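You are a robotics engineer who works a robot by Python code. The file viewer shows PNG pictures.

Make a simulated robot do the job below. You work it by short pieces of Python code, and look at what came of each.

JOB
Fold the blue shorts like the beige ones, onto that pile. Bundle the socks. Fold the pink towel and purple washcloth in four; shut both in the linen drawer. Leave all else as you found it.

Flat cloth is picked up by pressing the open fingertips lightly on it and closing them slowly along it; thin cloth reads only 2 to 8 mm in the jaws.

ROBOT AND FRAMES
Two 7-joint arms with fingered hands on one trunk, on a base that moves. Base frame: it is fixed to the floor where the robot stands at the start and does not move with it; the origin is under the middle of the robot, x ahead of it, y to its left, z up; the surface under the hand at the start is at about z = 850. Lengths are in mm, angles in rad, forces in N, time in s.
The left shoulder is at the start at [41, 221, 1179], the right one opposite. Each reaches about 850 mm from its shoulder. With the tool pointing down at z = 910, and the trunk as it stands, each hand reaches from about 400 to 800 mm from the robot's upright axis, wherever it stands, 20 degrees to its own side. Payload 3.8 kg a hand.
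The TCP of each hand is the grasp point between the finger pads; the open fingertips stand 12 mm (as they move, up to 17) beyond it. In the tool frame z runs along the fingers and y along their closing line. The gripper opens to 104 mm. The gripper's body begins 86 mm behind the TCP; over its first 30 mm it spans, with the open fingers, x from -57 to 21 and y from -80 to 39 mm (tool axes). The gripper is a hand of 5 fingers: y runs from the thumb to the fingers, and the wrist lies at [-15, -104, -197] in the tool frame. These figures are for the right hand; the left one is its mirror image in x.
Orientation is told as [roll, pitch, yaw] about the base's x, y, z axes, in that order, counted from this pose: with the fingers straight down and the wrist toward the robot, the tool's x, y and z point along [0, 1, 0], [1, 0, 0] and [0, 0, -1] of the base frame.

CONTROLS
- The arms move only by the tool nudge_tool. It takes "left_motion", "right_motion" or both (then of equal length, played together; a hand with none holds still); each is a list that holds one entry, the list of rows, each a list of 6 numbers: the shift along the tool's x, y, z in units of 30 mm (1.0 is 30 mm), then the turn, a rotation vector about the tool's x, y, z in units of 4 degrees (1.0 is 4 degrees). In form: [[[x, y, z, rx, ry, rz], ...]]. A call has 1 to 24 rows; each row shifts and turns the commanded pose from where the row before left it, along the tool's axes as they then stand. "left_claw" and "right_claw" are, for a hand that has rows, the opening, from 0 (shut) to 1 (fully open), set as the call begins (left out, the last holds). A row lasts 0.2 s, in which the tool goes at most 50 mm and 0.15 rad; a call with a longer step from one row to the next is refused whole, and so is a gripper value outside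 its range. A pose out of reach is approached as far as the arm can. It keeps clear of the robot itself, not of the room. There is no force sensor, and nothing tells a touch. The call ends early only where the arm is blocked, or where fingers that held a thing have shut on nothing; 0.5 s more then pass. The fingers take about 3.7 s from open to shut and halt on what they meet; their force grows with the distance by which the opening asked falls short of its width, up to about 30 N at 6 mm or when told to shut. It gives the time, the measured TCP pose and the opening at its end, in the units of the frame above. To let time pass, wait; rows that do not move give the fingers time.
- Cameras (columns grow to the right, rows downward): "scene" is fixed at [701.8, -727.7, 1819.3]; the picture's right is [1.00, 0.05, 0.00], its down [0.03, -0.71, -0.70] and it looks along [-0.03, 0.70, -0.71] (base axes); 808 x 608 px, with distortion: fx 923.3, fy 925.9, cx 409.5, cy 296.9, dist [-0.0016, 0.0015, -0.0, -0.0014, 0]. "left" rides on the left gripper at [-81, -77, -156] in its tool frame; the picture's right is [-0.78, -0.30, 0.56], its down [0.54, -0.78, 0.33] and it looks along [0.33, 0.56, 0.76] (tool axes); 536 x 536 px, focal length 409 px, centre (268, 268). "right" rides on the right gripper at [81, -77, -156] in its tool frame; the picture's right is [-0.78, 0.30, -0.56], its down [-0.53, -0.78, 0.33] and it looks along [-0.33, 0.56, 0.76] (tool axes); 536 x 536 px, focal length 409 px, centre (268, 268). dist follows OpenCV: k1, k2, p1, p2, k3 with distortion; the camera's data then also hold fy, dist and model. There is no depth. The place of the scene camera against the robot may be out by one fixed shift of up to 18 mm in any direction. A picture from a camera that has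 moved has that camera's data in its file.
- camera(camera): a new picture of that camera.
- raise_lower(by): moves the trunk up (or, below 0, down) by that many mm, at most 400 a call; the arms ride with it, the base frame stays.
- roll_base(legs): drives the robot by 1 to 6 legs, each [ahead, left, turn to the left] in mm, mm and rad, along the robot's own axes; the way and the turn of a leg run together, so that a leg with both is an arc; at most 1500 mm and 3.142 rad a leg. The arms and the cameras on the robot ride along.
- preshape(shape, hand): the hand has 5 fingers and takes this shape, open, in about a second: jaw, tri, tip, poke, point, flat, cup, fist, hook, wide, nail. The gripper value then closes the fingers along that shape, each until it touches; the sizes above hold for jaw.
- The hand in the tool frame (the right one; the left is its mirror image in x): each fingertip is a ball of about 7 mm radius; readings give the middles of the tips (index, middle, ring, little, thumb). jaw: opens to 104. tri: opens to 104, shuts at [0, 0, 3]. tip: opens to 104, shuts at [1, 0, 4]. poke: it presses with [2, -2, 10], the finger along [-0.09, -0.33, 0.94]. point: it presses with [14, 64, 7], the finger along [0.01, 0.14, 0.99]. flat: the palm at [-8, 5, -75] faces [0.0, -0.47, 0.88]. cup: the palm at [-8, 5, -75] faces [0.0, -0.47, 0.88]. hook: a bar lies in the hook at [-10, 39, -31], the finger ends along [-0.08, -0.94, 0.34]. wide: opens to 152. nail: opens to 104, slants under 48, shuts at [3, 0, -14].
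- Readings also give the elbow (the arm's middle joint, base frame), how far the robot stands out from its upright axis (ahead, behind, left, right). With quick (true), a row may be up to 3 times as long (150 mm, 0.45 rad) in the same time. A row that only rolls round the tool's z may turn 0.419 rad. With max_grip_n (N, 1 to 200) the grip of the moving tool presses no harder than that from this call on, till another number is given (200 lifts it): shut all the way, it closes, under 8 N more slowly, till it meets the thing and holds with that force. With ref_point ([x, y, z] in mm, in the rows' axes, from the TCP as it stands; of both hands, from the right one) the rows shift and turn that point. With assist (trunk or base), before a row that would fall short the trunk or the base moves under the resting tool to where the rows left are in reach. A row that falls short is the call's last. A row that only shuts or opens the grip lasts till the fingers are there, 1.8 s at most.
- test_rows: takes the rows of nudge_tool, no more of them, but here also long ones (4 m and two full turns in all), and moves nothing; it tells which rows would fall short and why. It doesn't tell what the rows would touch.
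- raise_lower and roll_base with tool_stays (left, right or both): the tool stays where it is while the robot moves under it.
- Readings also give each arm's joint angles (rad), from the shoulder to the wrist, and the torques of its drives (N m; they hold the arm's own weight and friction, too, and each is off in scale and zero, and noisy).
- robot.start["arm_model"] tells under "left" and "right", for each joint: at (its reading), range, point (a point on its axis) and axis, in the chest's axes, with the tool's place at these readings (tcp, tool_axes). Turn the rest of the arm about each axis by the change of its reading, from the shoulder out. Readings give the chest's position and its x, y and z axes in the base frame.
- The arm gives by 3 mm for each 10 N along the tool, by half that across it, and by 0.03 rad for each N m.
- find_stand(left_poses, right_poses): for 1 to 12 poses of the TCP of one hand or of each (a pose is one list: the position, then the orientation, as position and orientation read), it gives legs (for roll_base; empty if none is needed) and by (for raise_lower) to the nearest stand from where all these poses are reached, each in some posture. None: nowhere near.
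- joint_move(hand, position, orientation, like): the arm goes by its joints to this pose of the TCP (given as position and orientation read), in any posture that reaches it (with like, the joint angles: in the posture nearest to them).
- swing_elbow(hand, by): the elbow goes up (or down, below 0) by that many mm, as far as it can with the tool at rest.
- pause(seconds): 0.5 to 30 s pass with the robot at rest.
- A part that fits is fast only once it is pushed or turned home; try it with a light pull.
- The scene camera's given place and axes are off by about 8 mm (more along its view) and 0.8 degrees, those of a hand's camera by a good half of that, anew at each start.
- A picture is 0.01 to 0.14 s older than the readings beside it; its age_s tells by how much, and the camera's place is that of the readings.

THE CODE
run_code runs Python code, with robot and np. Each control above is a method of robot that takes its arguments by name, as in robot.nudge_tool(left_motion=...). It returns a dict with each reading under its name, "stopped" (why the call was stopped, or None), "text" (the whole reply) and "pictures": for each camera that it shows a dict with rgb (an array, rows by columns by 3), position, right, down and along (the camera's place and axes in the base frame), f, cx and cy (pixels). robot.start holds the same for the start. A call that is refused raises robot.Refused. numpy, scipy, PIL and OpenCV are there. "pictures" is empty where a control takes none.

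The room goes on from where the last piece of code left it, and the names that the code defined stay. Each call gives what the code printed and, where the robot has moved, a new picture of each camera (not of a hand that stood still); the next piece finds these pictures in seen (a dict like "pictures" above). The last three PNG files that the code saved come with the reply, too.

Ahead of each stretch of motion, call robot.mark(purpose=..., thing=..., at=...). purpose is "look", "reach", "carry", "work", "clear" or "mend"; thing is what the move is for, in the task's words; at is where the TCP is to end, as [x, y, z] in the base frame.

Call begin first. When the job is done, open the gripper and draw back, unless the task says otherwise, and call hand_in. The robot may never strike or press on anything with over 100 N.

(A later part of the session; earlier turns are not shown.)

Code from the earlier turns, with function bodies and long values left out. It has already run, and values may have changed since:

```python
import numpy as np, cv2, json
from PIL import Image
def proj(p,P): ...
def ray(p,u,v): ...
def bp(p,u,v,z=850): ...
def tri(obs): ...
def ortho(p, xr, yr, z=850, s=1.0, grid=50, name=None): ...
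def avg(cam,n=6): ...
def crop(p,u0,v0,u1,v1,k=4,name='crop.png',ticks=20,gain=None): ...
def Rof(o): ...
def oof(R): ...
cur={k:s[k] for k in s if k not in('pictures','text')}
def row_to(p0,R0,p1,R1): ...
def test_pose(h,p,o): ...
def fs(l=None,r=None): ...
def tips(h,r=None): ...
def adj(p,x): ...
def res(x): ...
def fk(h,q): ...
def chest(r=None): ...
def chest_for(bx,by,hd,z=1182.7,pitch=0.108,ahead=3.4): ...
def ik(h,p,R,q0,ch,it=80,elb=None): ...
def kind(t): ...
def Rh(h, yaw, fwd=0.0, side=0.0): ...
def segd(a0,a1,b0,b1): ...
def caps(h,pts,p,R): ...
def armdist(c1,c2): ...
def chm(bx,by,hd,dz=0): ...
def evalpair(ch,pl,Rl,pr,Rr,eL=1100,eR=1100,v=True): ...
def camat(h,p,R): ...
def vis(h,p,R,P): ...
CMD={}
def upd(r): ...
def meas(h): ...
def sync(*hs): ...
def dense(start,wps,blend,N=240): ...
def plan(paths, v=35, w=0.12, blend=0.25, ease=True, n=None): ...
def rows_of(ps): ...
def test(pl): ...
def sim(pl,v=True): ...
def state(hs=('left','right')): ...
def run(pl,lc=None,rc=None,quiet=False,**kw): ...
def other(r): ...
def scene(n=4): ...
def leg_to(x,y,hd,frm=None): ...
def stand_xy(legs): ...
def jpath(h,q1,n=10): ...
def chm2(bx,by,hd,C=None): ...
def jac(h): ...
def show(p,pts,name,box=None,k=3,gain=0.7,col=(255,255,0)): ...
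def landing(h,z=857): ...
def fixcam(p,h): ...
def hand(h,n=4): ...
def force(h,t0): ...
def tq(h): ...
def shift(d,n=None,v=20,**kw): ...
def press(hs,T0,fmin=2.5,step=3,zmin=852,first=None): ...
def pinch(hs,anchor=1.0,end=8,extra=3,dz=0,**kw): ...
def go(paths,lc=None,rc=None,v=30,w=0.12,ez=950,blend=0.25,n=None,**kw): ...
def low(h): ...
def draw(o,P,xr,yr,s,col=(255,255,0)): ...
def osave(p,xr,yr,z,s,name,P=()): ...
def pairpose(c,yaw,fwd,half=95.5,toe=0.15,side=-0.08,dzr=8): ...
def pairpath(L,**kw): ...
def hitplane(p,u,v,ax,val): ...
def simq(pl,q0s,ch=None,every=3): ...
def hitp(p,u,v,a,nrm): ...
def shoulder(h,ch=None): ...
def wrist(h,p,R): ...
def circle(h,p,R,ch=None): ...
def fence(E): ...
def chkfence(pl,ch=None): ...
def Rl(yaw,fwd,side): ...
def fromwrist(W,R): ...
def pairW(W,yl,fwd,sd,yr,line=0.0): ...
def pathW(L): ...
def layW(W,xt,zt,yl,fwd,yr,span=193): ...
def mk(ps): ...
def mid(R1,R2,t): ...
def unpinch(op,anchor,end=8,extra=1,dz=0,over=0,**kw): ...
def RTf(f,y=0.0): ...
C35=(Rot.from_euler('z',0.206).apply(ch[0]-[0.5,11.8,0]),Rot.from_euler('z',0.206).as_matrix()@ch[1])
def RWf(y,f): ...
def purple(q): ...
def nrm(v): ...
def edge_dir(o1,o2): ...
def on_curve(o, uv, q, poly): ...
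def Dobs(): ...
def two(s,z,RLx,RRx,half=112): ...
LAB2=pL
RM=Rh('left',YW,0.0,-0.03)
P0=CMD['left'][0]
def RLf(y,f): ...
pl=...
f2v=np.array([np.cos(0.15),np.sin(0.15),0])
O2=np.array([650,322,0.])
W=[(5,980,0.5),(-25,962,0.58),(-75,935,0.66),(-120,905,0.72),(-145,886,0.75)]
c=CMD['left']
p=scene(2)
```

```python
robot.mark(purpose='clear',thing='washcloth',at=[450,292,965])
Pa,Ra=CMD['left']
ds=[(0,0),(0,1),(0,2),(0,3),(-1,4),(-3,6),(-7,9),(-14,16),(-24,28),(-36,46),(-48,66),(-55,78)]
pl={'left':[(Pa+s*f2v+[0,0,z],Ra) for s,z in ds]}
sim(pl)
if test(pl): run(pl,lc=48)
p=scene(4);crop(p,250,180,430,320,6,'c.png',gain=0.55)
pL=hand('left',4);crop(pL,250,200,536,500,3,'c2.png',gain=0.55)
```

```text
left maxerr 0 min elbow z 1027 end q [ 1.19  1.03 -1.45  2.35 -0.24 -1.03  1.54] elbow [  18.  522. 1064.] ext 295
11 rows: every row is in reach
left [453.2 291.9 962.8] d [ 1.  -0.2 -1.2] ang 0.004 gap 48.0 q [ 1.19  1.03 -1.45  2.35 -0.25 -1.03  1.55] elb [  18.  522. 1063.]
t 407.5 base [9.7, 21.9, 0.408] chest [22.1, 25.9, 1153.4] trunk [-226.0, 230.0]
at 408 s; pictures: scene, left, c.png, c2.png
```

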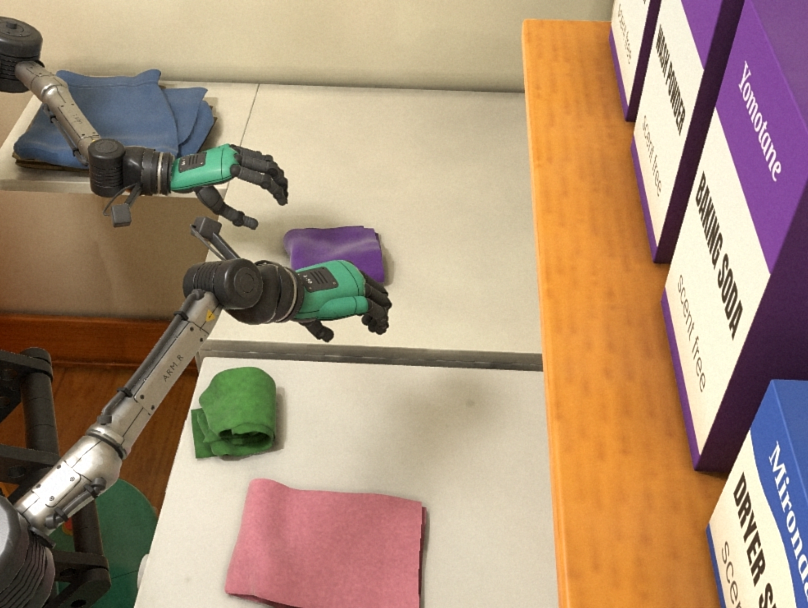

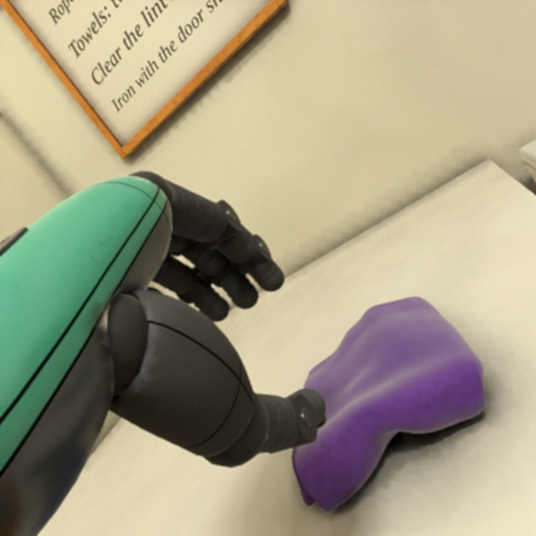

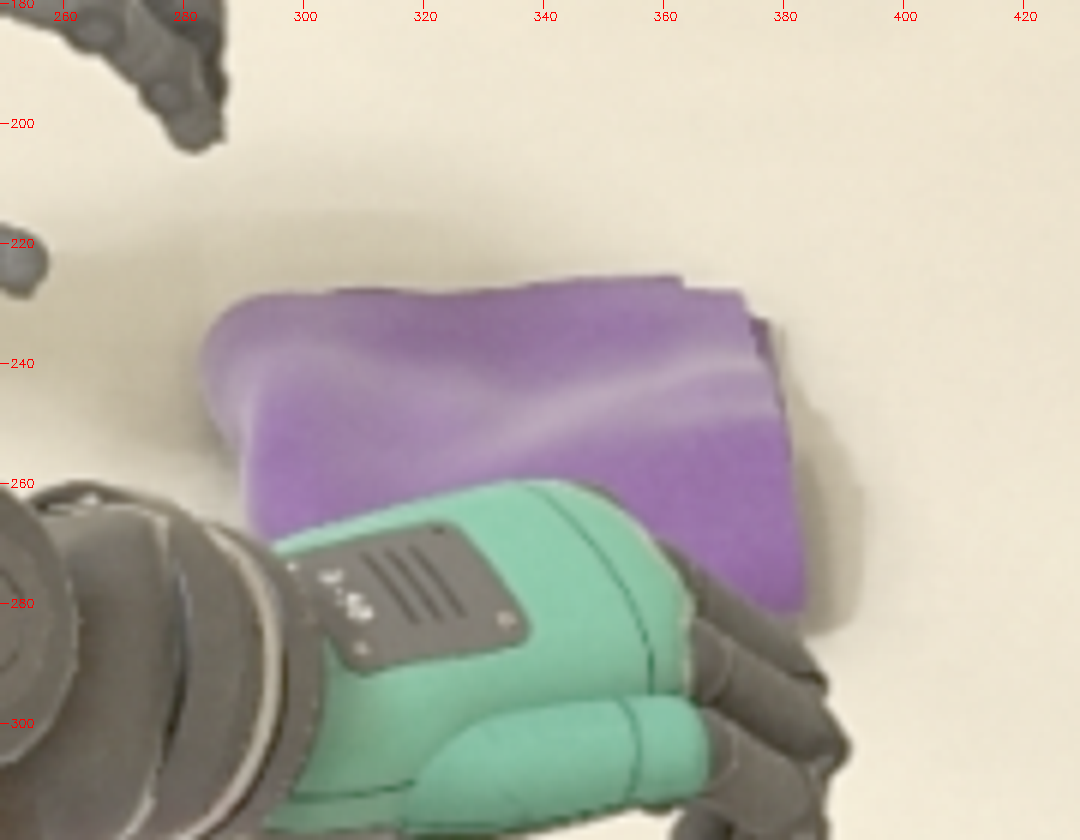

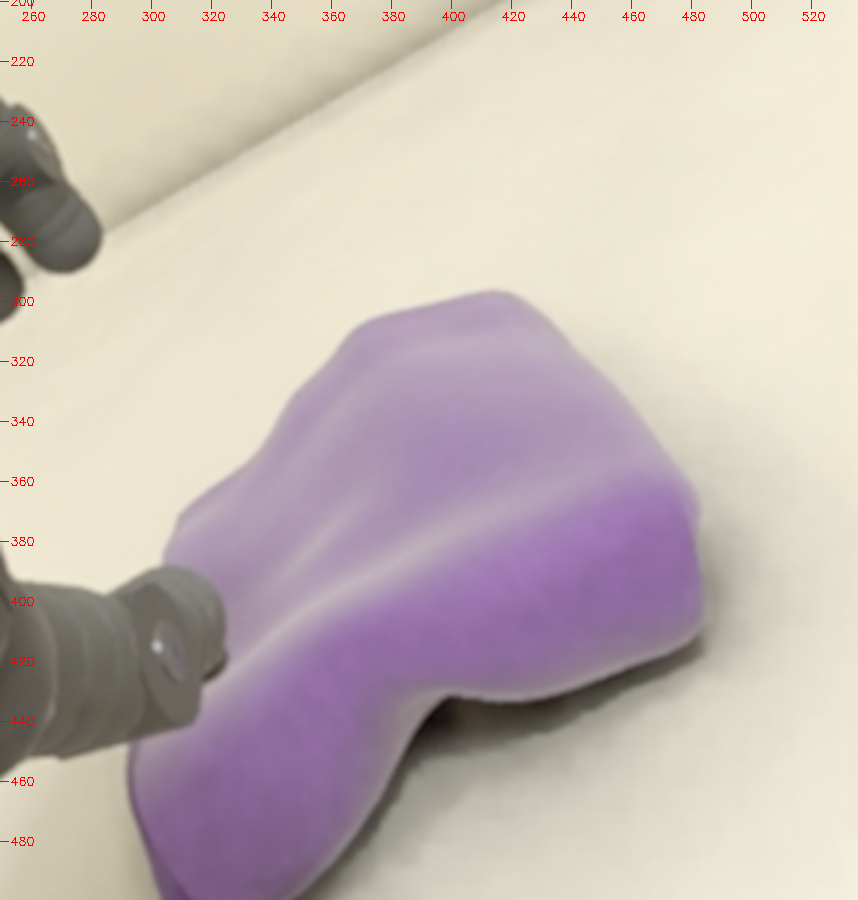

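```python
def evalL(c,P,R,elb=1000,h='left',q0=None):
    q,e,a,pts=ik(h,np.array(P,float),R,cur[h+'_joint angles'] if q0 is None else q0,c,elb=elb)
    print(P,'e%.0f a%.2f'%(e,a),q.round(2),'elb',pts[3].round(),'wr',pts[5].round(),'ext %.0f'%np.linalg.norm(pts[5]-pts[1]),'fence %.0f %.0f'%(fence(pts[3]),fence(pts[5])));return q
for st in [(10,-250,0.55),(10,-260,0.65)]:
    c=chm2(*st,C35);print(st,shoulder('left',c).round())
    for x in [318,200,60]: evalL(c,(x,300,750),Rh('left',0.3,0.95,0),950)
    evalL(c,(505,-190,865),Rh('left',-0.05,0.1,0),1100)
    evalL(c,(505,300,865),Rh('left',0.15,0.15,0),1100)
    evalL(c,(300,300,910),Rh('left',0.0,0.1,0),1100)
    evalL(c,(130,300,720),Rh('left',0.0,0.25,0),1000)
    evalL(c,(200,220,720),Rh('left',1.3,0.25,0),1000)
print(tri([(LAB2,527,468),(p,0,0)])[0] if False else '', hitplane(LAB2,475,488,0,362),hitplane(LAB2,524,466,0,362))
crop(LAB2,380,400,536,536,6,'c.png',gain=0.7)
```

```text
(10, -250, 0.55) [ -61.  -34. 1148.]
(318, 300, 750) e1 a0.01 [ 0.15  0.95 -0.63  1.51 -2.09 -0.57  2.97] elb [-160.  172.  964.] wr [102. 249. 780.] ext 492 fence 137 316
(200, 300, 750) e4 a0.09 [-0.29  1.18 -0.45  1.64 -2.06 -0.82  2.97] elb [-223.  178. 1025.] wr [-16. 249. 780.] ext 467 fence 122 201
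(60, 300, 750) e5 a0.13 [ 0.48  1.52 -1.73  1.61 -1.8  -1.4   2.97] elb [-205.  218. 1104.] wr [-156.  249.  780.] ext 474 fence 82 74
(505, -190, 865) e0 a0.00 [ 1.56  0.02 -1.71  1.61  0.71 -1.09  1.23] elb [ 196.   98. 1100.] wr [ 382. -169. 1051.] ext 474 fence 453 755
(505, 300, 865) e0 a0.00 [ 1.51  0.7  -1.55  1.14  1.42 -0.61  0.08] elb [  53.  232. 1100.] wr [ 372.  295. 1044.] ext 554 fence 272 582
(300, 300, 910) e0 a0.00 [ 1.04  1.37 -0.97  1.83  1.55 -0.81 -0.18] elb [-145.  244. 1109.] wr [ 176.  315. 1096.] ext 426 fence 86 386
(130, 300, 720) e108 a0.20 [ 2.57  2.29 -2.54  1.81 -1.41  0.69  2.04] elb [-268.  109.  996.] wr [-45. 347. 950.] ext 430 fence 191 165
(200, 220, 720) e0 a0.00 [ 0.48  1.08 -1.14  2.13 -0.12 -1.56  1.94] elb [-135.  209. 1000.] wr [145.  80. 885.] ext 353 fence 118 418
(10, -260, 0.65) [ -83.  -53. 1148.]
(318, 300, 750) e1 a0.03 [ 0.47  0.93 -0.98  1.41 -2.02 -0.6   2.97] elb [-155.  170.  970.] wr [102. 249. 780.] ext 510 fence 142 316
(200, 300, 750) e5 a0.13 [ 0.12  1.19 -0.82  1.57 -2.06 -0.79  2.97] elb [-228.  166. 1018.] wr [-16. 249. 780.] ext 480 fence 134 201
(60, 300, 750) e7 a0.20 [ 0.23  1.47 -1.32  1.57 -1.94 -1.23  2.97] elb [-247.  184. 1090.] wr [-156.  249.  781.] ext 481 fence 116 74
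(505, -190, 865) e0 a0.00 [ 1.56 -0.07 -1.71  1.53  0.75 -1.04  1.15] elb [ 174.   81. 1100.] wr [ 382. -169. 1051.] ext 489 fence 442 755
(505, 300, 865) e0 a0.00 [ 1.54  0.49 -1.58  0.93  1.57 -0.61 -0.1 ] elb [  62.  199. 1100.] wr [ 372.  295. 1044.] ext 581 fence 290 582
(300, 300, 910) e0 a0.00 [ 1.27  1.19 -1.18  1.71  1.56 -0.84 -0.23] elb [-142.  231. 1101.] wr [ 176.  315. 1096.] ext 453 fence 97 386
(130, 300, 720) e0 a0.00 [ 0.36  1.48 -0.95  1.69 -0.26  0.31  1.35] elb [-236.  194. 1102.] wr [-20. 315. 885.] ext 456 fence 106 190
(200, 220, 720) e0 a0.00 [ 0.71  1.01 -1.34  2.06 -0.07 -1.52  1.91] elb [-141.  194. 1000.] wr [145.  80. 885.] ext 372 fence 126 418
 [362. 300. 726.] [362. 239. 672.]
at 408 s; pictures: c.png
```

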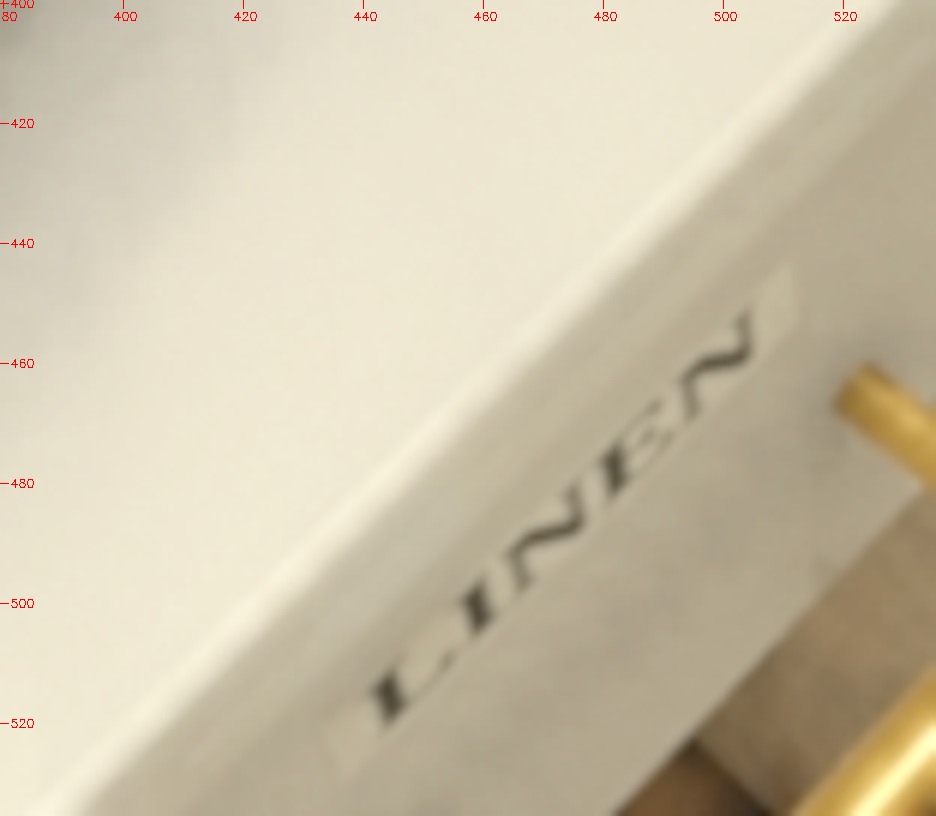

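```python
c=chm2(10,-255,0.6,C35)
for f in [0.6,0.8,1.2]:
  for el in [900,1000]:
    print('fwd',f,'elb',el);q=np.array([0.6,0.7,-0.7,1.5,1.3,-0.3,-0.3])
    for x in [318,190,60]: q=evalL(c,(x,282,750),Rh('left',0.05,f,0),el,q0=q)
```

```text
fwd 0.6 elb 900
(318, 282, 750) e0 a0.00 [ 0.1   0.57 -0.04  1.56  1.63 -0.58 -1.17] elb [-145.   97.  900.] wr [120. 287. 854.] ext 482 fence 214 330
(190, 282, 750) e0 a0.00 [-0.25  0.46  0.37  1.74  1.74 -0.83 -1.35] elb [-211.   32.  900.] wr [ -8. 287. 854.] ext 447 fence 268 202
(60, 282, 750) e0 a0.00 [-0.39  0.29  0.75  1.73  1.8  -1.19 -1.51] elb [-229.  -26.  900.] wr [-138.  287.  854.] ext 447 fence 326 73
fwd 0.6 elb 1000
(318, 282, 750) e0 a0.00 [ 0.34  1.03 -0.67  1.56  2.79 -0.2  -1.86] elb [-163.  187.  989.] wr [120. 287. 854.] ext 482 fence 123 330
(190, 282, 750) e0 a0.00 [-0.4   1.01  0.05  1.74  2.65 -0.41 -1.86] elb [-258.  130. 1000.] wr [ -8. 287. 854.] ext 447 fence 170 202
(60, 282, 750) e0 a0.00 [-0.76  0.75  0.51  1.73  2.48 -0.77 -1.83] elb [-309.   47. 1000.] wr [-138.  287.  854.] ext 447 fence 253 73
fwd 0.8 elb 900
(318, 282, 750) e0 a0.00 [ 0.08  0.57 -0.07  1.46  2.22 -0.55 -1.73] elb [-149.   93.  900.] wr [103. 286. 813.] ext 502 fence 216 314
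(190, 282, 750) e0 a0.00 [-0.26  0.46  0.34  1.61  2.13 -0.83 -1.72] elb [-212.   30.  900.] wr [-25. 286. 813.] ext 472 fence 270 186
(60, 282, 750) e0 a0.00 [-0.38  0.3   0.72  1.59  2.07 -1.22 -1.73] elb [-228.  -23.  900.] wr [-155.  286.  813.] ext 477 fence 323 57
fwd 0.8 elb 1000
(318, 282, 750) e0 a0.00 [ 0.15  0.81 -0.36  1.46  2.83 -0.42 -2.12] elb [-164.  141.  939.] wr [103. 286. 813.] ext 502 fence 165 314
(190, 282, 750) e0 a0.00 [-0.35  0.85  0.06  1.61  2.83 -0.61 -2.14] elb [-250.  101.  965.] wr [-25. 286. 813.] ext 472 fence 199 186
(60, 282, 750) e0 a0.00 [-0.71  0.77  0.39  1.59  2.83 -0.91 -2.16] elb [-302.   55.  994.] wr [-155.  286.  813.] ext 477 fence 245 57
fwd 1.2 elb 900
(318, 282, 750) e0 a0.00 [ 0.19  0.46 -0.12  1.08  2.83 -0.97 -2.38] elb [-108.   85.  886.] wr [ 96. 286. 724.] ext 562 fence 238 306
(190, 282, 750) e0 a0.00 [-0.14  0.53  0.12  1.25  2.83 -1.12 -2.31] elb [-192.   57.  899.] wr [-32. 286. 724.] ext 538 fence 244 178
(60, 282, 750) e0 a0.00 [-0.3   0.41  0.52  1.21  2.61 -1.43 -2.14] elb [-219.   14.  900.] wr [-162.  286.  724.] ext 544 fence 286 50
fwd 1.2 elb 1000
(318, 282, 750) e0 a0.00 [ 0.19  0.46 -0.12  1.08  2.83 -0.97 -2.38] elb [-108.   85.  886.] wr [ 96. 286. 724.] ext 562 fence 238 306
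(190, 282, 750) e0 a0.00 [-0.14  0.53  0.12  1.25  2.83 -1.12 -2.31] elb [-192.   57.  899.] wr [-32. 286. 724.] ext 538 fence 244 178
(60, 282, 750) e0 a0.00 [-0.37  0.54  0.36  1.21  2.83 -1.38 -2.26] elb [-242.   34.  921.] wr [-162.  286.  724.] ext 544 fence 266 50
at 408 s; pictures: none, as the robot has not moved
```

```python
robot.mark(purpose='reach',thing='linen drawer handle',at=[316,280,750])
other(robot.roll_base(legs=[leg_to(8,-255,0.6)]))
p=scene(8);SW=p;crop(p,250,190,420,320,6,'c.png',gain=0.55);crop(p,60,260,260,440,5,'c2.png',gain=0.7)
```

```text
left [390.4  98.3 963.2] d [0. 0. 0.] ang 0.000 gap 48.0 q [ 1.19  1.03 -1.45  2.35 -0.25 -1.03  1.55] elb [ -81.  239. 1063.]
right [ 579.7 -126.8 1015. ] d [0. 0. 0.] ang 0.000 gap 33.6 q [ 1.54  1.31 -1.29  2.12  1.09 -0.92  0.78] elb [ 418. -573. 1139.]
t 410.3 base [10.9, -252.8, 0.603] chest [19.1, -246.9, 1153.4] trunk [-226.0, 230.0]
at 410 s; pictures: scene, right, left, c.png, c2.png
```

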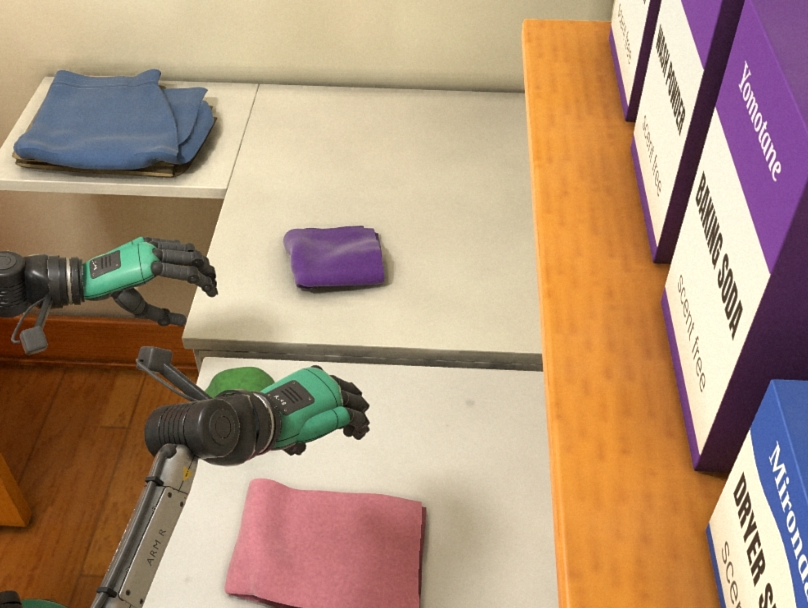

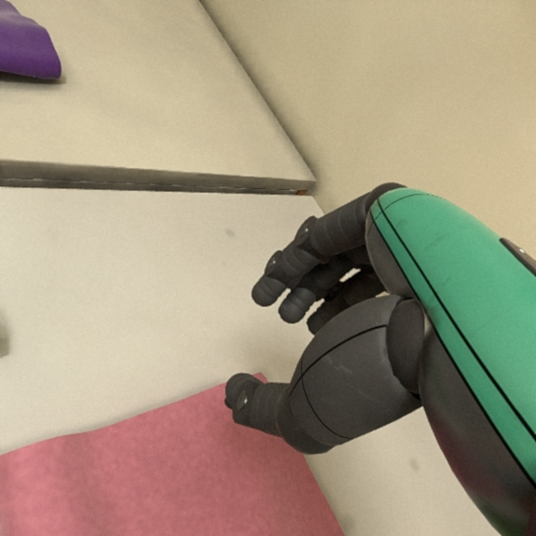

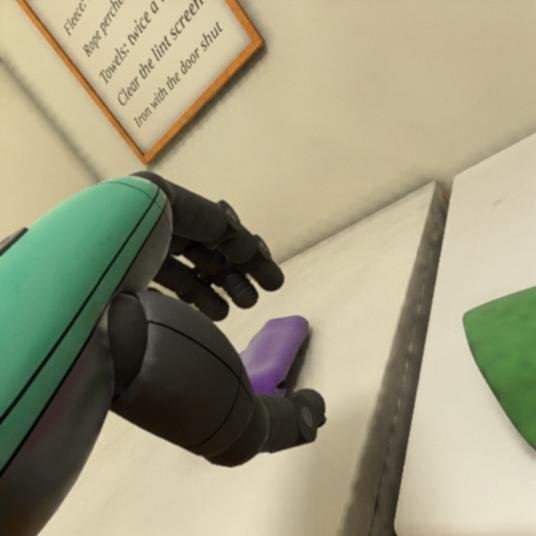

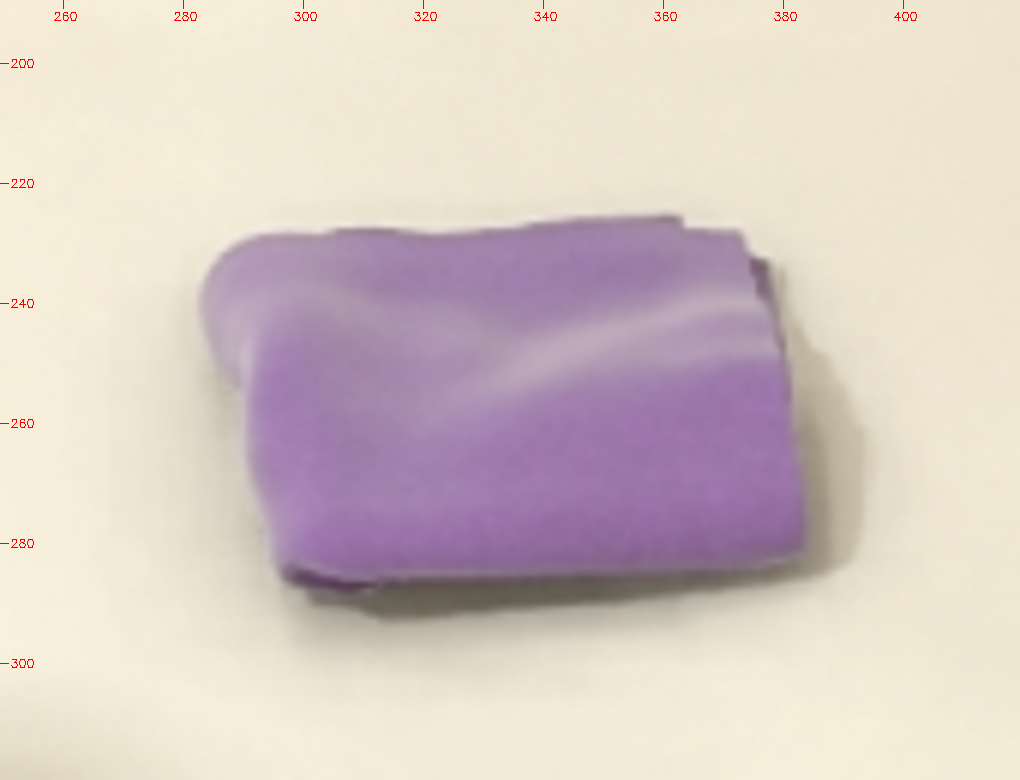

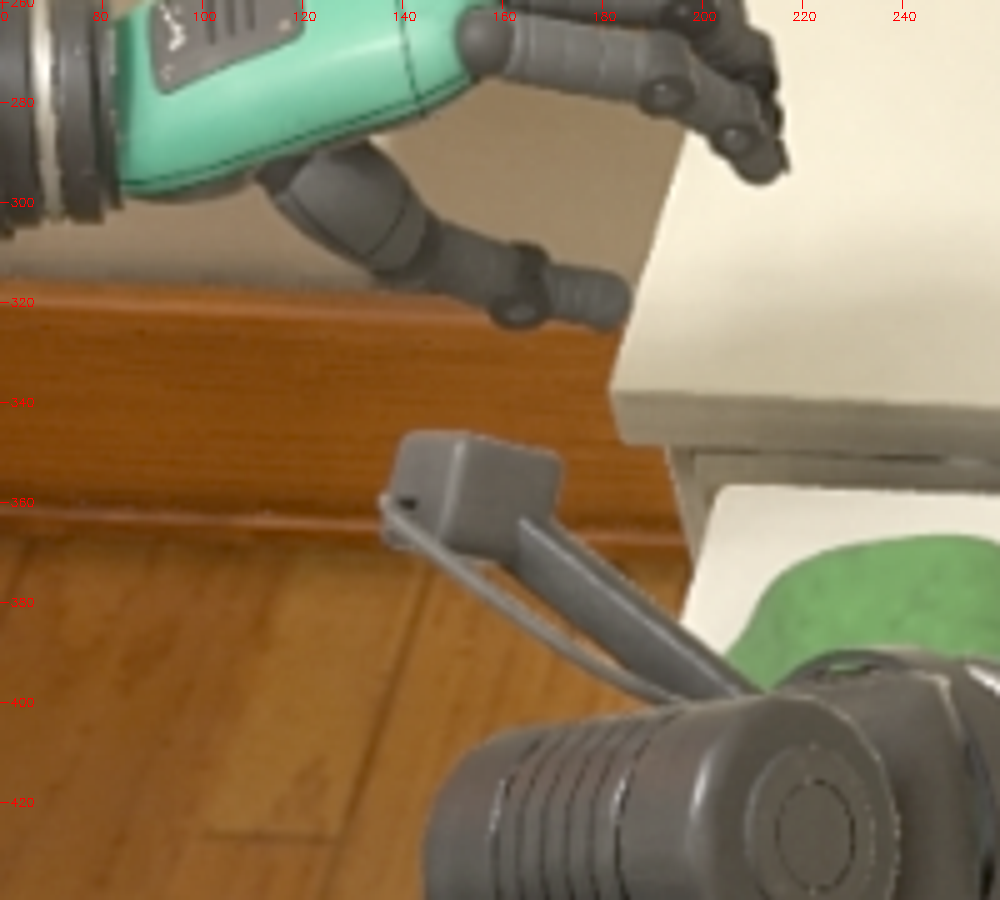

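```python
print([np.array(bp(SW,*uv,z)).round() for uv,z in [((284,240),865),((373,229),870),((383,281),860),((298,285),860)]])
RH=Rh('left',0.08,0.65,0)
RPk=Rh('right',0.3,0.25,-0.1)
paths={'left':[(np.array([330,160,945.]),mid(CMD['left'][1],RH,0.3)),(np.array([262,245,880.]),mid(CMD['left'][1],RH,0.8)),(np.array([255,275,815.]),RH)],
 'right':[(np.array([680,-400,1060.]),RPk)]}
pl=plan(paths,v=26,w=0.1);r=simq(pl,{},every=2);print([round(fence(l[2][3])) for l in r['left']]);test(pl)
```

```text
[array([463., 337., 865.]), array([600., 365., 870.]), array([622., 261., 860.]), array([497., 246., 860.])]
left 0 [390.  98. 963.] e0 [ 1.19  1.03 -1.45  2.35 -0.25 -1.02  1.55] elb [ -81.  238. 1064.] ext 297
left 2 [368. 121. 957.] e0 [ 1.17  1.17 -1.45  2.37 -0.27 -0.9   1.59] elb [-119.  239. 1079.] ext 289
left 4 [335. 155. 945.] e0 [ 1.14  1.36 -1.45  2.38 -0.34 -0.69  1.68] elb [-170.  231. 1103.] ext 288
left 6 [307. 189. 923.] e0 [ 1.09  1.49 -1.45  2.32 -0.54 -0.48  1.86] elb [-202.  220. 1121.] ext 304
left 8 [281. 222. 898.] e0 [ 1.04  1.57 -1.45  2.21 -0.94 -0.33  2.25] elb [-219.  212. 1132.] ext 332
left 10 [261. 251. 866.] e0 [ 1.01  1.57 -1.49  2.07 -1.53 -0.29  2.81] elb [-220.  211. 1131.] ext 368
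left 12 [256. 270. 825.] e6 [ 1.1   1.5  -1.64  1.91 -1.87 -0.35  2.97] elb [-205.  218. 1117.] ext 406
left 13 [255. 275. 815.] e8 [ 1.29  1.47 -1.86  1.87 -1.91 -0.38  2.97] elb [-198.  222. 1117.] ext 416
right 0 [ 580. -127. 1015.] e0 [ 1.54  1.31 -1.29  2.12  1.09 -0.93  0.78] elb [ 418. -574. 1138.] ext 357
right 2 [ 591. -157. 1020.] e0 [ 1.54  1.4  -1.28  2.14  1.11 -0.92  0.77] elb [ 403. -594. 1143.] ext 351
right 4 [ 608. -205. 1028.] e0 [ 1.55  1.52 -1.27  2.16  1.16 -0.91  0.75] elb [ 378. -621. 1150.] ext 347
right 6 [ 626. -252. 1036.] e0 [ 1.56  1.64 -1.26  2.15  1.21 -0.9   0.72] elb [ 352. -642. 1155.] ext 348
right 8 [ 643. -299. 1043.] e0 [ 1.57  1.73 -1.26  2.13  1.26 -0.9   0.67] elb [ 329. -658. 1160.] ext 354
right 10 [ 660. -346. 1051.] e0 [ 1.57  1.81 -1.25  2.08  1.3  -0.89  0.63] elb [ 309. -668. 1163.] ext 366
right 12 [ 676. -389. 1058.] e0 [ 1.58  1.87 -1.25  2.02  1.33 -0.9   0.58] elb [ 294. -675. 1164.] ext 380
right 13 [ 680. -400. 1060.] e0 [ 1.58  1.88 -1.25  2.01  1.34 -0.9   0.57] elb [ 292. -676. 1165.] ext 384
gap 210
[143, 130, 110, 90, 80, 78, 80, 84, 88, 90, 89, 85, 82, 79]
13 rows: every row is in reach
at 410 s; pictures: scene
```

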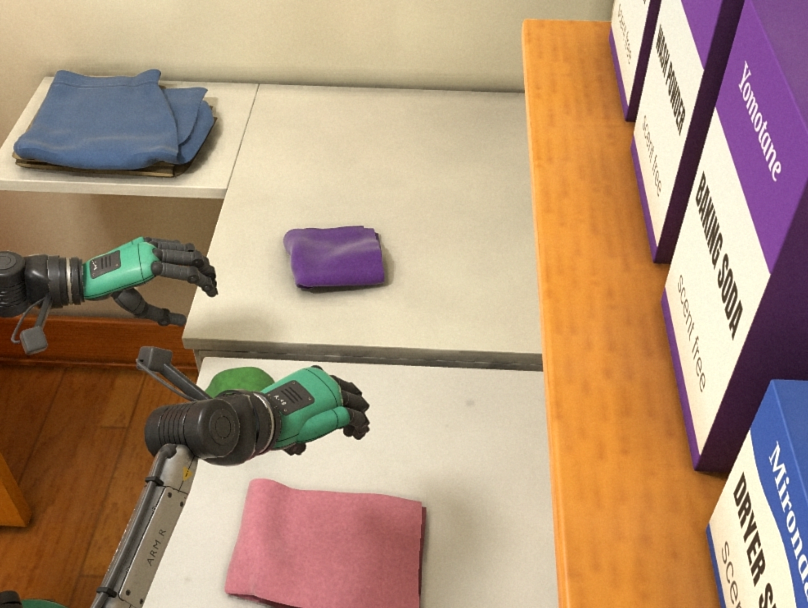

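```python
ch=chest()
for el in [900,870]:
    q0=evalL(ch,tuple(CMD['left'][0].round()),CMD['left'][1],el)
    pp=plan({'left':paths['left']+[(np.array([316,280,750.]),RH),(np.array([190,280,750.]),RH),(np.array([50,280,750.]),RH)]},v=30,w=0.1)
    r=simq(pp,{'left':q0},every=3);print([round(fence(l[2][3])) for l in r['left']])
```

```text
(np.float64(390.0), np.float64(98.0), np.float64(963.0)) e0 a0.00 [ 0.27  0.57 -0.52  2.35 -0.15 -0.88  0.72] elb [-109.  110.  900.] wr [ 185.   47. 1035.] ext 296 fence 215 469
left 0 [390.  98. 963.] e0 [ 0.27  0.57 -0.52  2.35 -0.15 -0.88  0.72] elb [-108.  110.  900.] ext 297
left 3 [344. 146. 949.] e0 [ 0.1   0.86 -0.3   2.38  0.06 -0.67  0.76] elb [-180.  145.  949.] ext 287
left 6 [293. 206. 909.] e0 [-0.25  1.13 -0.    2.27  0.21 -0.27  0.82] elb [-240.  164. 1023.] ext 318
left 9 [259. 258. 851.] e0 [-0.35  1.26  0.    2.02  0.25  0.07  0.82] elb [-245.  177. 1055.] ext 381
left 12 [288. 278. 779.] e0 [ 0.16  1.14 -0.54  1.72  0.15  0.18  0.83] elb [-199.  186. 1013.] ext 451
left 15 [267. 280. 750.] e0 [ 0.07  1.1  -0.49  1.66  0.15  0.26  0.77] elb [-206.  175. 1002.] ext 464
left 18 [178. 280. 750.] e0 [-0.47  1.19 -0.08  1.74  0.29  0.42  0.64] elb [-260.  158. 1041.] ext 445
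left 21 [ 89. 280. 750.] e0 [-0.98  1.17  0.32  1.75  0.31  0.62  0.6 ] elb [-297.  135. 1077.] ext 445
left 23 [ 50. 280. 750.] e0 [-1.11  1.13  0.43  1.72  0.28  0.72  0.62] elb [-310.  122. 1087.] ext 450
[215, 202, 179, 158, 146, 140, 136, 132, 127, 123, 118, 115, 114, 119, 122, 125, 130, 136, 142, 148, 156, 165, 174, 178]
(np.float64(390.0), np.float64(98.0), np.float64(963.0)) e0 a0.00 [ 0.15  0.35 -0.39  2.35 -0.09 -0.85  0.43] elb [-100.   48.  870.] wr [ 185.   47. 1035.] ext 296 fence 274 469
left 0 [390.  98. 963.] e0 [ 0.15  0.35 -0.39  2.35 -0.09 -0.85  0.43] elb [-100.   49.  870.] ext 297
left 3 [344. 146. 949.] e0 [ 0.02  0.62 -0.18  2.38  0.21 -0.7   0.41] elb [-169.   93.  906.] ext 287
left 6 [293. 206. 909.] e0 [-0.24  0.98  0.05  2.27  0.56 -0.33  0.37] elb [-239.  138.  986.] ext 318
left 9 [259. 258. 851.] e0 [-0.34  1.3  -0.02  2.02  0.73  0.08  0.37] elb [-243.  183. 1065.] ext 381
left 12 [288. 278. 779.] e0 [ 0.26  1.2  -0.68  1.72  0.52  0.2   0.51] elb [-194.  197. 1028.] ext 451
left 15 [267. 280. 750.] e0 [ 0.19  1.18 -0.68  1.66  0.52  0.29  0.48] elb [-199.  191. 1021.] ext 464
left 18 [178. 280. 750.] e0 [-0.28  1.39 -0.41  1.74  0.79  0.52  0.28] elb [-237.  192. 1080.] ext 445
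left 21 [ 89. 280. 750.] e0 [-0.62  1.74 -0.47  1.75  1.17  0.97  0.09] elb [-204.  221. 1155.] ext 445
left 23 [ 50. 280. 750.] e0 [-0.63  1.79 -0.59  1.72  1.2   1.12  0.08] elb [-196.  224. 1166.] ext 450
[274, 261, 236, 211, 191, 177, 162, 145, 130, 117, 107, 104, 104, 109, 111, 110, 111, 112, 108, 100, 87, 80, 78, 78]
at 410 s; pictures: none, as the robot has not moved
```

```python
Ppre=np.array([250,275,815.])
for el in [900,885]:
    qg=evalL(ch,tuple(Ppre),RH,el,q0=np.array([0.0,0.5,0.1,1.7,1.65,-0.7,-1.25]))
    q0=np.array(cur['left_joint angles'])
    for t in np.linspace(0,1,9):
        tt,Rt,pts,axs=fk('left',q0+(qg-q0)*t);P=ch[0]+ch[1]@tt;R=ch[1]@Rt;pts=pts@ch[1].T+ch[0]
        print('  ',P.round(),'cam',(P+R@[-81,-77,-156]).round(),'elb',pts[3].round(),'wr',pts[5].round(),round(fence(pts[3])))
    sv=CMD['left'];CMD['left']=(Ppre,RH)
    pp=plan({'left':[(np.array([316,280,750.]),RH),(np.array([190,280,750.]),RH),(np.array([50,280,750.]),RH)]},v=30,w=0.1);CMD['left']=sv
    r=simq(pp,{'left':qg},every=3)
```

```text
(np.float64(250.0), np.float64(275.0), np.float64(815.0)) e0 a0.00 [-0.16  0.51  0.28  1.88  1.56 -0.71 -1.05] elb [-198.   54.  900.] wr [ 47. 274. 909.] ext 415 fence 247 258
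   [390.  98. 963.] cam [ 261.  -29. 1026.] elb [ -82.  238. 1064.] wr [ 185.   47. 1035.] 143
   [396.  98. 938.] cam [ 272.  -25. 1018.] elb [ -77.  228. 1035.] wr [ 203.   54. 1041.] 151
   [398.  97. 917.] cam [ 275.  -15. 1013.] elb [ -78.  214. 1006.] wr [ 216.   69. 1044.] 158
   [395. 100. 901.] cam [ 270.    3. 1009.] elb [-85. 196. 978.] wr [ 222.   94. 1042.] 163
   [388. 111. 887.] cam [ 257.   31. 1002.] elb [-98. 174. 952.] wr [ 218.  127. 1031.] 169
   [375. 134. 874.] cam [236.  67. 988.] elb [-116.  148.  929.] wr [ 202.  167. 1011.] 178
   [352. 169. 858.] cam [204. 107. 964.] elb [-140.  119.  913.] wr [169. 208. 982.] 194
   [313. 217. 839.] cam [160. 147. 931.] elb [-168.   88.  902.] wr [118. 245. 946.] 217
   [250. 275. 815.] cam [101. 182. 893.] elb [-198.   54.  900.] wr [ 47. 274. 909.] 247
left 0 [250. 275. 815.] e0 [-0.16  0.51  0.28  1.88  1.56 -0.71 -1.05] elb [-198.   54.  900.] ext 415
left 3 [294. 278. 770.] e0 [-0.    0.45  0.14  1.68  1.55 -0.66 -1.17] elb [-155.   59.  885.] ext 459
left 6 [258. 280. 750.] e0 [-0.09  0.43  0.22  1.67  1.66 -0.71 -1.31] elb [-172.   44.  886.] ext 461
left 9 [172. 280. 750.] e0 [-0.3   0.42  0.42  1.74  1.82 -0.83 -1.44] elb [-219.   14.  899.] ext 445
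left 12 [ 87. 280. 750.] e0 [-0.46  0.38  0.61  1.75  1.96 -0.99 -1.57] elb [-251.  -13.  915.] ext 445
left 14 [ 50. 280. 750.] e0 [-0.51  0.37  0.68  1.72  2.01 -1.07 -1.62] elb [-261.  -22.  923.] ext 450
(np.float64(250.0), np.float64(275.0), np.float64(815.0)) e0 a0.00 [-0.12  0.4   0.33  1.88  1.48 -0.81 -1.06] elb [-179.   35.  885.] wr [ 47. 274. 909.] ext 415 fence 267 258
   [390.  98. 963.] cam [ 261.  -29. 1026.] elb [ -82.  238. 1064.] wr [ 185.   47. 1035.] 143
   [400.  97. 945.] cam [ 275.  -27. 1022.] elb [ -73.  228. 1034.] wr [ 205.   51. 1045.] 155
   [405.  96. 930.] cam [ 281.  -19. 1021.] elb [ -70.  212. 1003.] wr [ 220.   65. 1052.] 165
   [405. 101. 918.] cam [ 278.    0. 1020.] elb [-74. 193. 973.] wr [ 228.   90. 1053.] 173
   [399. 115. 905.] cam [ 267.   29. 1015.] elb [-85. 169. 945.] wr [ 225.  124. 1046.] 181
   [385. 139. 890.] cam [ 246.   67. 1001.] elb [-101.  140.  920.] wr [ 210.  166. 1026.] 193
   [360. 175. 871.] cam [213. 109. 975.] elb [-123.  108.  901.] wr [176. 209. 994.] 210
   [317. 222. 846.] cam [165. 149. 937.] elb [-149.   73.  889.] wr [123. 247. 953.] 235
   [250. 275. 815.] cam [101. 182. 893.] elb [-179.   35.  885.] wr [ 47. 274. 909.] 267
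left 0 [250. 275. 815.] e0 [-0.12  0.4   0.33  1.88  1.48 -0.81 -1.06] elb [-179.   35.  885.] ext 415
left 3 [294. 278. 770.] e0 [ 0.02  0.35  0.21  1.68  1.47 -0.75 -1.18] elb [-139.   42.  875.] ext 459
left 6 [258. 280. 750.] e0 [-0.06  0.34  0.28  1.67  1.57 -0.79 -1.31] elb [-157.   28.  876.] ext 461
left 9 [172. 280. 750.] e0 [-0.26  0.34  0.47  1.74  1.73 -0.91 -1.42] elb [-203.    2.  888.] ext 445
left 12 [ 87. 280. 750.] e0 [-0.41  0.32  0.65  1.75  1.88 -1.05 -1.54] elb [-236.  -22.  904.] ext 445
left 14 [ 50. 280. 750.] e0 [-0.46  0.31  0.72  1.72  1.93 -1.12 -1.59] elb [-247.  -30.  911.] ext 450
at 410 s; pictures: none, as the robot has not moved
```

```python
for Pp in [(245,270,900),(235,270,920)]:
    Ppre=np.array(Pp,float)
    qg=evalL(ch,Pp,RH,905,q0=np.array([0.0,0.5,0.1,1.7,1.65,-0.7,-1.25]))
    for t in np.linspace(0,1,9):
        tt,Rt,pts,axs=fk('left',q0+(qg-q0)*t);P=ch[0]+ch[1]@tt;R=ch[1]@Rt;pts=pts@ch[1].T+ch[0]
        T=P+np.array(cur['left_fingertips'])@R.T
        print('  ',P.round(),'low %.0f'%(T[:,2].min()-7),'cam',(P+R@[-81,-77,-156]).round(),'elb',pts[3].round(),round(fence(pts[3])))
    sv=CMD['left'];CMD['left']=(Ppre,RH)
    pp=plan({'left':[(np.array([255,278,810.]),RH),(np.array([316,280,750.]),RH),(np.array([190,280,750.]),RH),(np.array([50,280,750.]),RH)]},v=30,w=0.1);CMD['left']=sv
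    r=simq(pp,{'left':qg},every=3)
```

```text
(245, 270, 900) e0 a0.00 [-0.15  0.53  0.39  2.08  1.41 -0.84 -0.75] elb [-200.   64.  905.] wr [ 42. 269. 994.] ext 367 fence 237 254
   [390.  98. 963.] low 931 cam [ 261.  -29. 1026.] elb [ -82.  238. 1064.] 143
   [396.  94. 953.] low 923 cam [ 271.  -29. 1030.] elb [ -77.  229. 1036.] 151
   [398.  94. 945.] low 918 cam [ 273.  -20. 1035.] elb [ -79.  215. 1008.] 156
   [394. 100. 940.] low 915 cam [ 267.   -3. 1041.] elb [-86. 198. 981.] 160
   [385. 114. 935.] low 911 cam [ 254.   25. 1043.] elb [-99. 178. 956.] 165
   [369. 139. 930.] low 905 cam [ 231.   61. 1038.] elb [-118.  153.  934.] 173
   [343. 175. 922.] low 896 cam [ 198.  101. 1024.] elb [-142.  126.  918.] 187
   [303. 219. 912.] low 883 cam [ 153.  141. 1003.] elb [-169.   96.  908.] 208
   [245. 270. 900.] low 870 cam [ 96. 177. 978.] elb [-200.   64.  905.] 237
left 0 [245. 270. 900.] e0 [-0.15  0.53  0.39  2.08  1.41 -0.84 -0.75] elb [-200.   64.  905.] ext 367
left 3 [253. 276. 836.] e0 [-0.13  0.47  0.32  1.92  1.47 -0.78 -0.97] elb [-187.   49.  893.] ext 405
left 6 [295. 279. 769.] e0 [ 0.01  0.38  0.18  1.67  1.5  -0.72 -1.18] elb [-144.   49.  878.] ext 461
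left 9 [257. 280. 750.] e0 [-0.08  0.37  0.26  1.67  1.61 -0.76 -1.31] elb [-163.   34.  879.] ext 461
left 12 [172. 280. 750.] e0 [-0.27  0.37  0.45  1.74  1.76 -0.88 -1.43] elb [-210.    6.  892.] ext 445
left 15 [ 87. 280. 750.] e0 [-0.43  0.34  0.63  1.75  1.91 -1.03 -1.55] elb [-242.  -19.  908.] ext 445
left 17 [ 50. 280. 750.] e0 [-0.48  0.34  0.71  1.72  1.96 -1.1  -1.6 ] elb [-252.  -27.  916.] ext 450
(235, 270, 920) e0 a0.00 [-0.15  0.53  0.45  2.12  1.41 -0.89 -0.71] elb [-200.   63.  905.] wr [  32.  269. 1014.] ext 355 fence 238 244
   [390.  98. 963.] low 931 cam [ 261.  -29. 1026.] elb [ -82.  238. 1064.] 143
   [396.  94. 957.] low 927 cam [ 271.  -29. 1033.] elb [ -77.  229. 1036.] 151
   [397.  94. 953.] low 925 cam [ 273.  -21. 1042.] elb [ -78.  215. 1008.] 157
   [393. 101. 950.] low 924 cam [ 267.   -3. 1050.] elb [-86. 198. 981.] 161
   [383. 117. 948.] low 923 cam [ 252.   26. 1054.] elb [-99. 177. 956.] 165
   [365. 142. 944.] low 919 cam [ 228.   62. 1052.] elb [-118.  153.  934.] 173
   [336. 178. 938.] low 911 cam [ 193.  102. 1040.] elb [-142.  126.  918.] 187
   [294. 222. 929.] low 901 cam [ 146.  142. 1021.] elb [-170.   95.  908.] 208
   [235. 270. 920.] low 890 cam [ 86. 177. 998.] elb [-200.   63.  905.] 238
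left 0 [235. 270. 920.] e0 [-0.15  0.53  0.45  2.12  1.41 -0.89 -0.71] elb [-200.   63.  905.] ext 355
left 3 [247. 275. 853.] e0 [-0.13  0.46  0.36  1.97  1.45 -0.82 -0.92] elb [-188.   47.  893.] ext 393
left 6 [287. 279. 778.] e0 [-0.01  0.37  0.22  1.71  1.48 -0.75 -1.15] elb [-148.   44.  878.] ext 452
left 9 [267. 280. 750.] e0 [-0.05  0.35  0.26  1.66  1.57 -0.77 -1.3 ] elb [-153.   33.  876.] ext 464
left 12 [178. 280. 750.] e0 [-0.25  0.35  0.45  1.74  1.73 -0.89 -1.42] elb [-203.    5.  889.] ext 445
left 15 [ 89. 280. 750.] e0 [-0.41  0.33  0.64  1.75  1.89 -1.04 -1.54] elb [-238.  -20.  905.] ext 445
left 17 [ 50. 280. 750.] e0 [-0.47  0.32  0.72  1.72  1.94 -1.12 -1.59] elb [-249.  -29.  913.] ext 450
at 410 s; pictures: none, as the robot has not moved
```

```python
Ppre=np.array([243,270,905.]);qg=evalL(ch,(243,270,905),RH,903,q0=np.array([0.0,0.5,0.1,1.7,1.65,-0.7,-1.25]))
cr=CMD['right']
other(robot.joint_move(hand='left',position=[float(v) for v in Ppre],orientation=[float(v) for v in oof(RH)],like=[float(v) for v in qg]))
CMD['right']=cr
pH1=hand('left',4)
ok=go({'left':[(np.array([245,278,840.]),RH),(np.array([262,280,800.]),RH)],'right':[(np.array([680,-400,1060.]),RPk)]},v=30,w=0.1,ez=860,lc=32)
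pH2=hand('left',4)
Image.fromarray(np.hstack([pH1['rgb'],pH2['rgb']])).resize((1608,804),Image.BICUBIC).save('c.png')
```

```text
(243, 270, 905) e0 a0.00 [-0.14  0.52  0.41  2.09  1.4  -0.86 -0.74] elb [-197.   62.  903.] wr [ 40. 269. 999.] ext 364 fence 239 252
left [243.2 270.  905.4] d [0. 0. 0.] ang 0.000 gap 48.0 q [-0.19  0.62  0.39  2.09  1.45 -0.77 -0.72] elb [-216.   78.  920.]
right [ 579.7 -126.  1014.9] d [0. 0. 0.] ang 0.000 gap 33.6 q [ 1.54  1.31 -1.29  2.12  1.09 -0.92  0.78] elb [ 418. -573. 1138.]
t 414.3 base [10.9, -252.8, 0.603] chest [19.2, -246.3, 1153.3] trunk [-226.0, 230.0]
left maxerr 0 min elbow z 895 end q [-0.11  0.49  0.24  1.81  1.56 -0.7  -1.1 ] elbow [-184.   57.  895.] ext 430
right maxerr 0 min elbow z 1138 end q [ 1.58  1.88 -1.25  2.01  1.34 -0.9   0.57] elbow [ 291. -676. 1165.] ext 384
arm gap 338
12 rows: every row is in reach
left [262.6 280.2 799.4] d [ 0.6  0.2 -0.6] ang 0.002 gap 30.1 q [-0.11  0.49  0.24  1.81  1.56 -0.7  -1.1 ] elb [-184.   56.  894.]
right [ 681.3 -399.5 1059.2] d [ 1.3  0.5 -0.8] ang 0.006 gap 33.6 q [ 1.57  1.87 -1.24  2.    1.35 -0.89  0.56] elb [ 292. -675. 1166.]
t 417.8 base [10.9, -252.8, 0.603] chest [19.0, -246.4, 1153.8] trunk [-226.0, 230.0]
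at 418 s; pictures: scene, right, left, c.png
```

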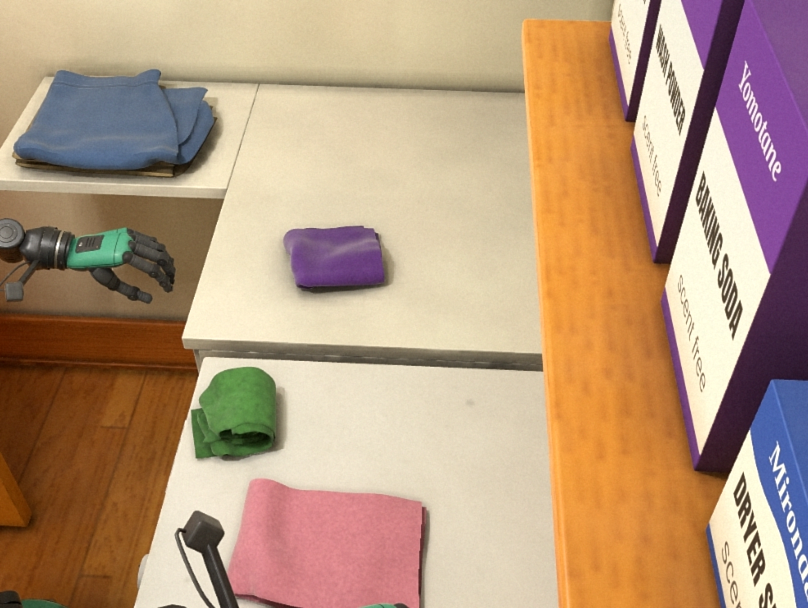

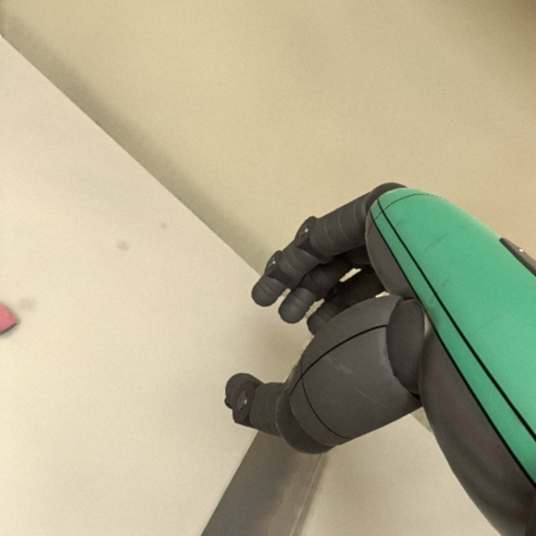

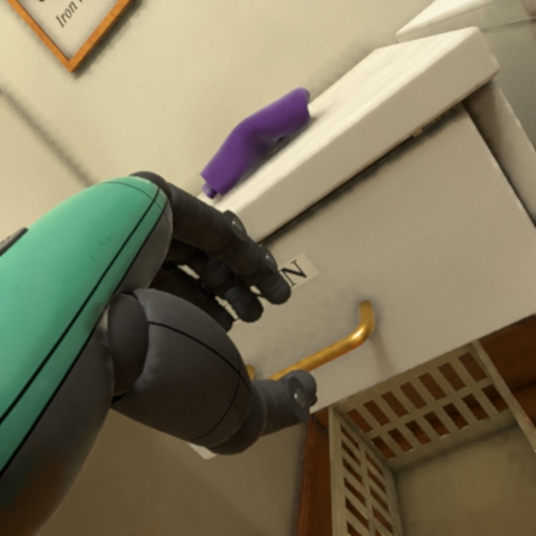

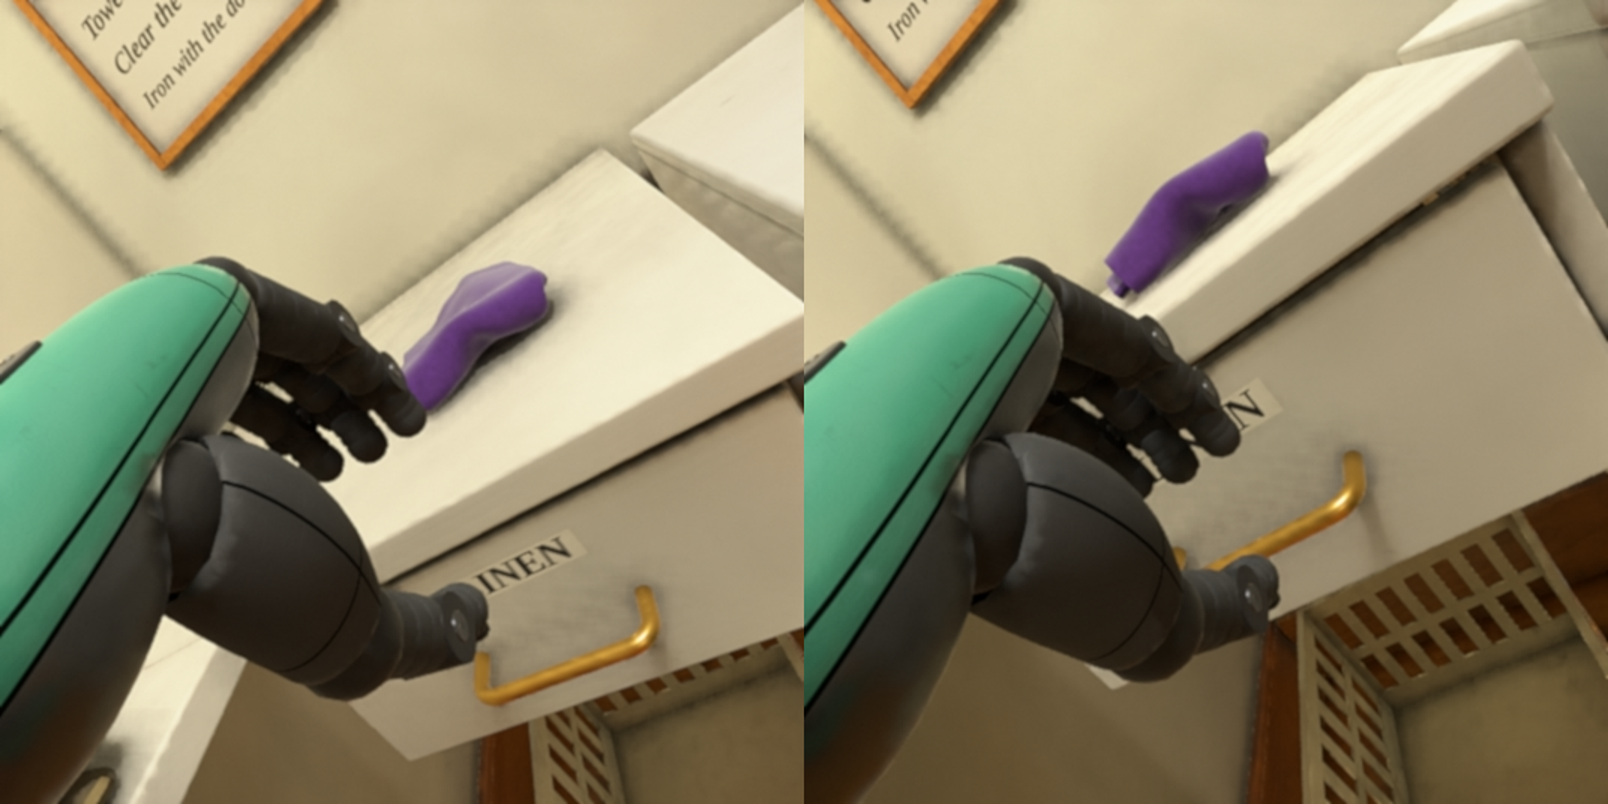

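```python
crop(pH1,290,360,460,490,6,'c1.png',gain=0.7);crop(pH2,230,270,400,400,6,'c2.png',gain=0.7)
print('right post base',tri([(pH1,429,395),(pH2,366,304),(LAB2,522,464)]))
print('right bend',tri([(pH1,432,424),(pH2,364,333)]))
print('label corner',tri([(pH1,381,353),(pH2,303,253),(LAB2,511,443)]))
print('front top right',tri([(pH1,522,256),(pH2,462,102)]))
print('front bottom left',tri([(pH1,274,507),(pH2,206,459)]))
print('counter corner',tri([(pH2,477,27),(p,181.5,337.5)]))
```

```text
right post base (array([345.3, 262.7, 744.8]), array([1.1, 0.8, 0.4]))
right bend (array([316.3, 265.3, 745.4]), array([0., 0.]))
label corner (array([345.3, 273. , 798.3]), array([1.2, 1.1, 0.3]))
front top right (array([339.1, 158.5, 822.1]), array([0.4, 0.4]))
front bottom left (array([339.7, 462.6, 689.4]), array([0.7, 0.7]))
counter corner (array([343.8, 139.5, 848. ]), array([3., 3.]))
at 418 s; pictures: c1.png, c2.png
```

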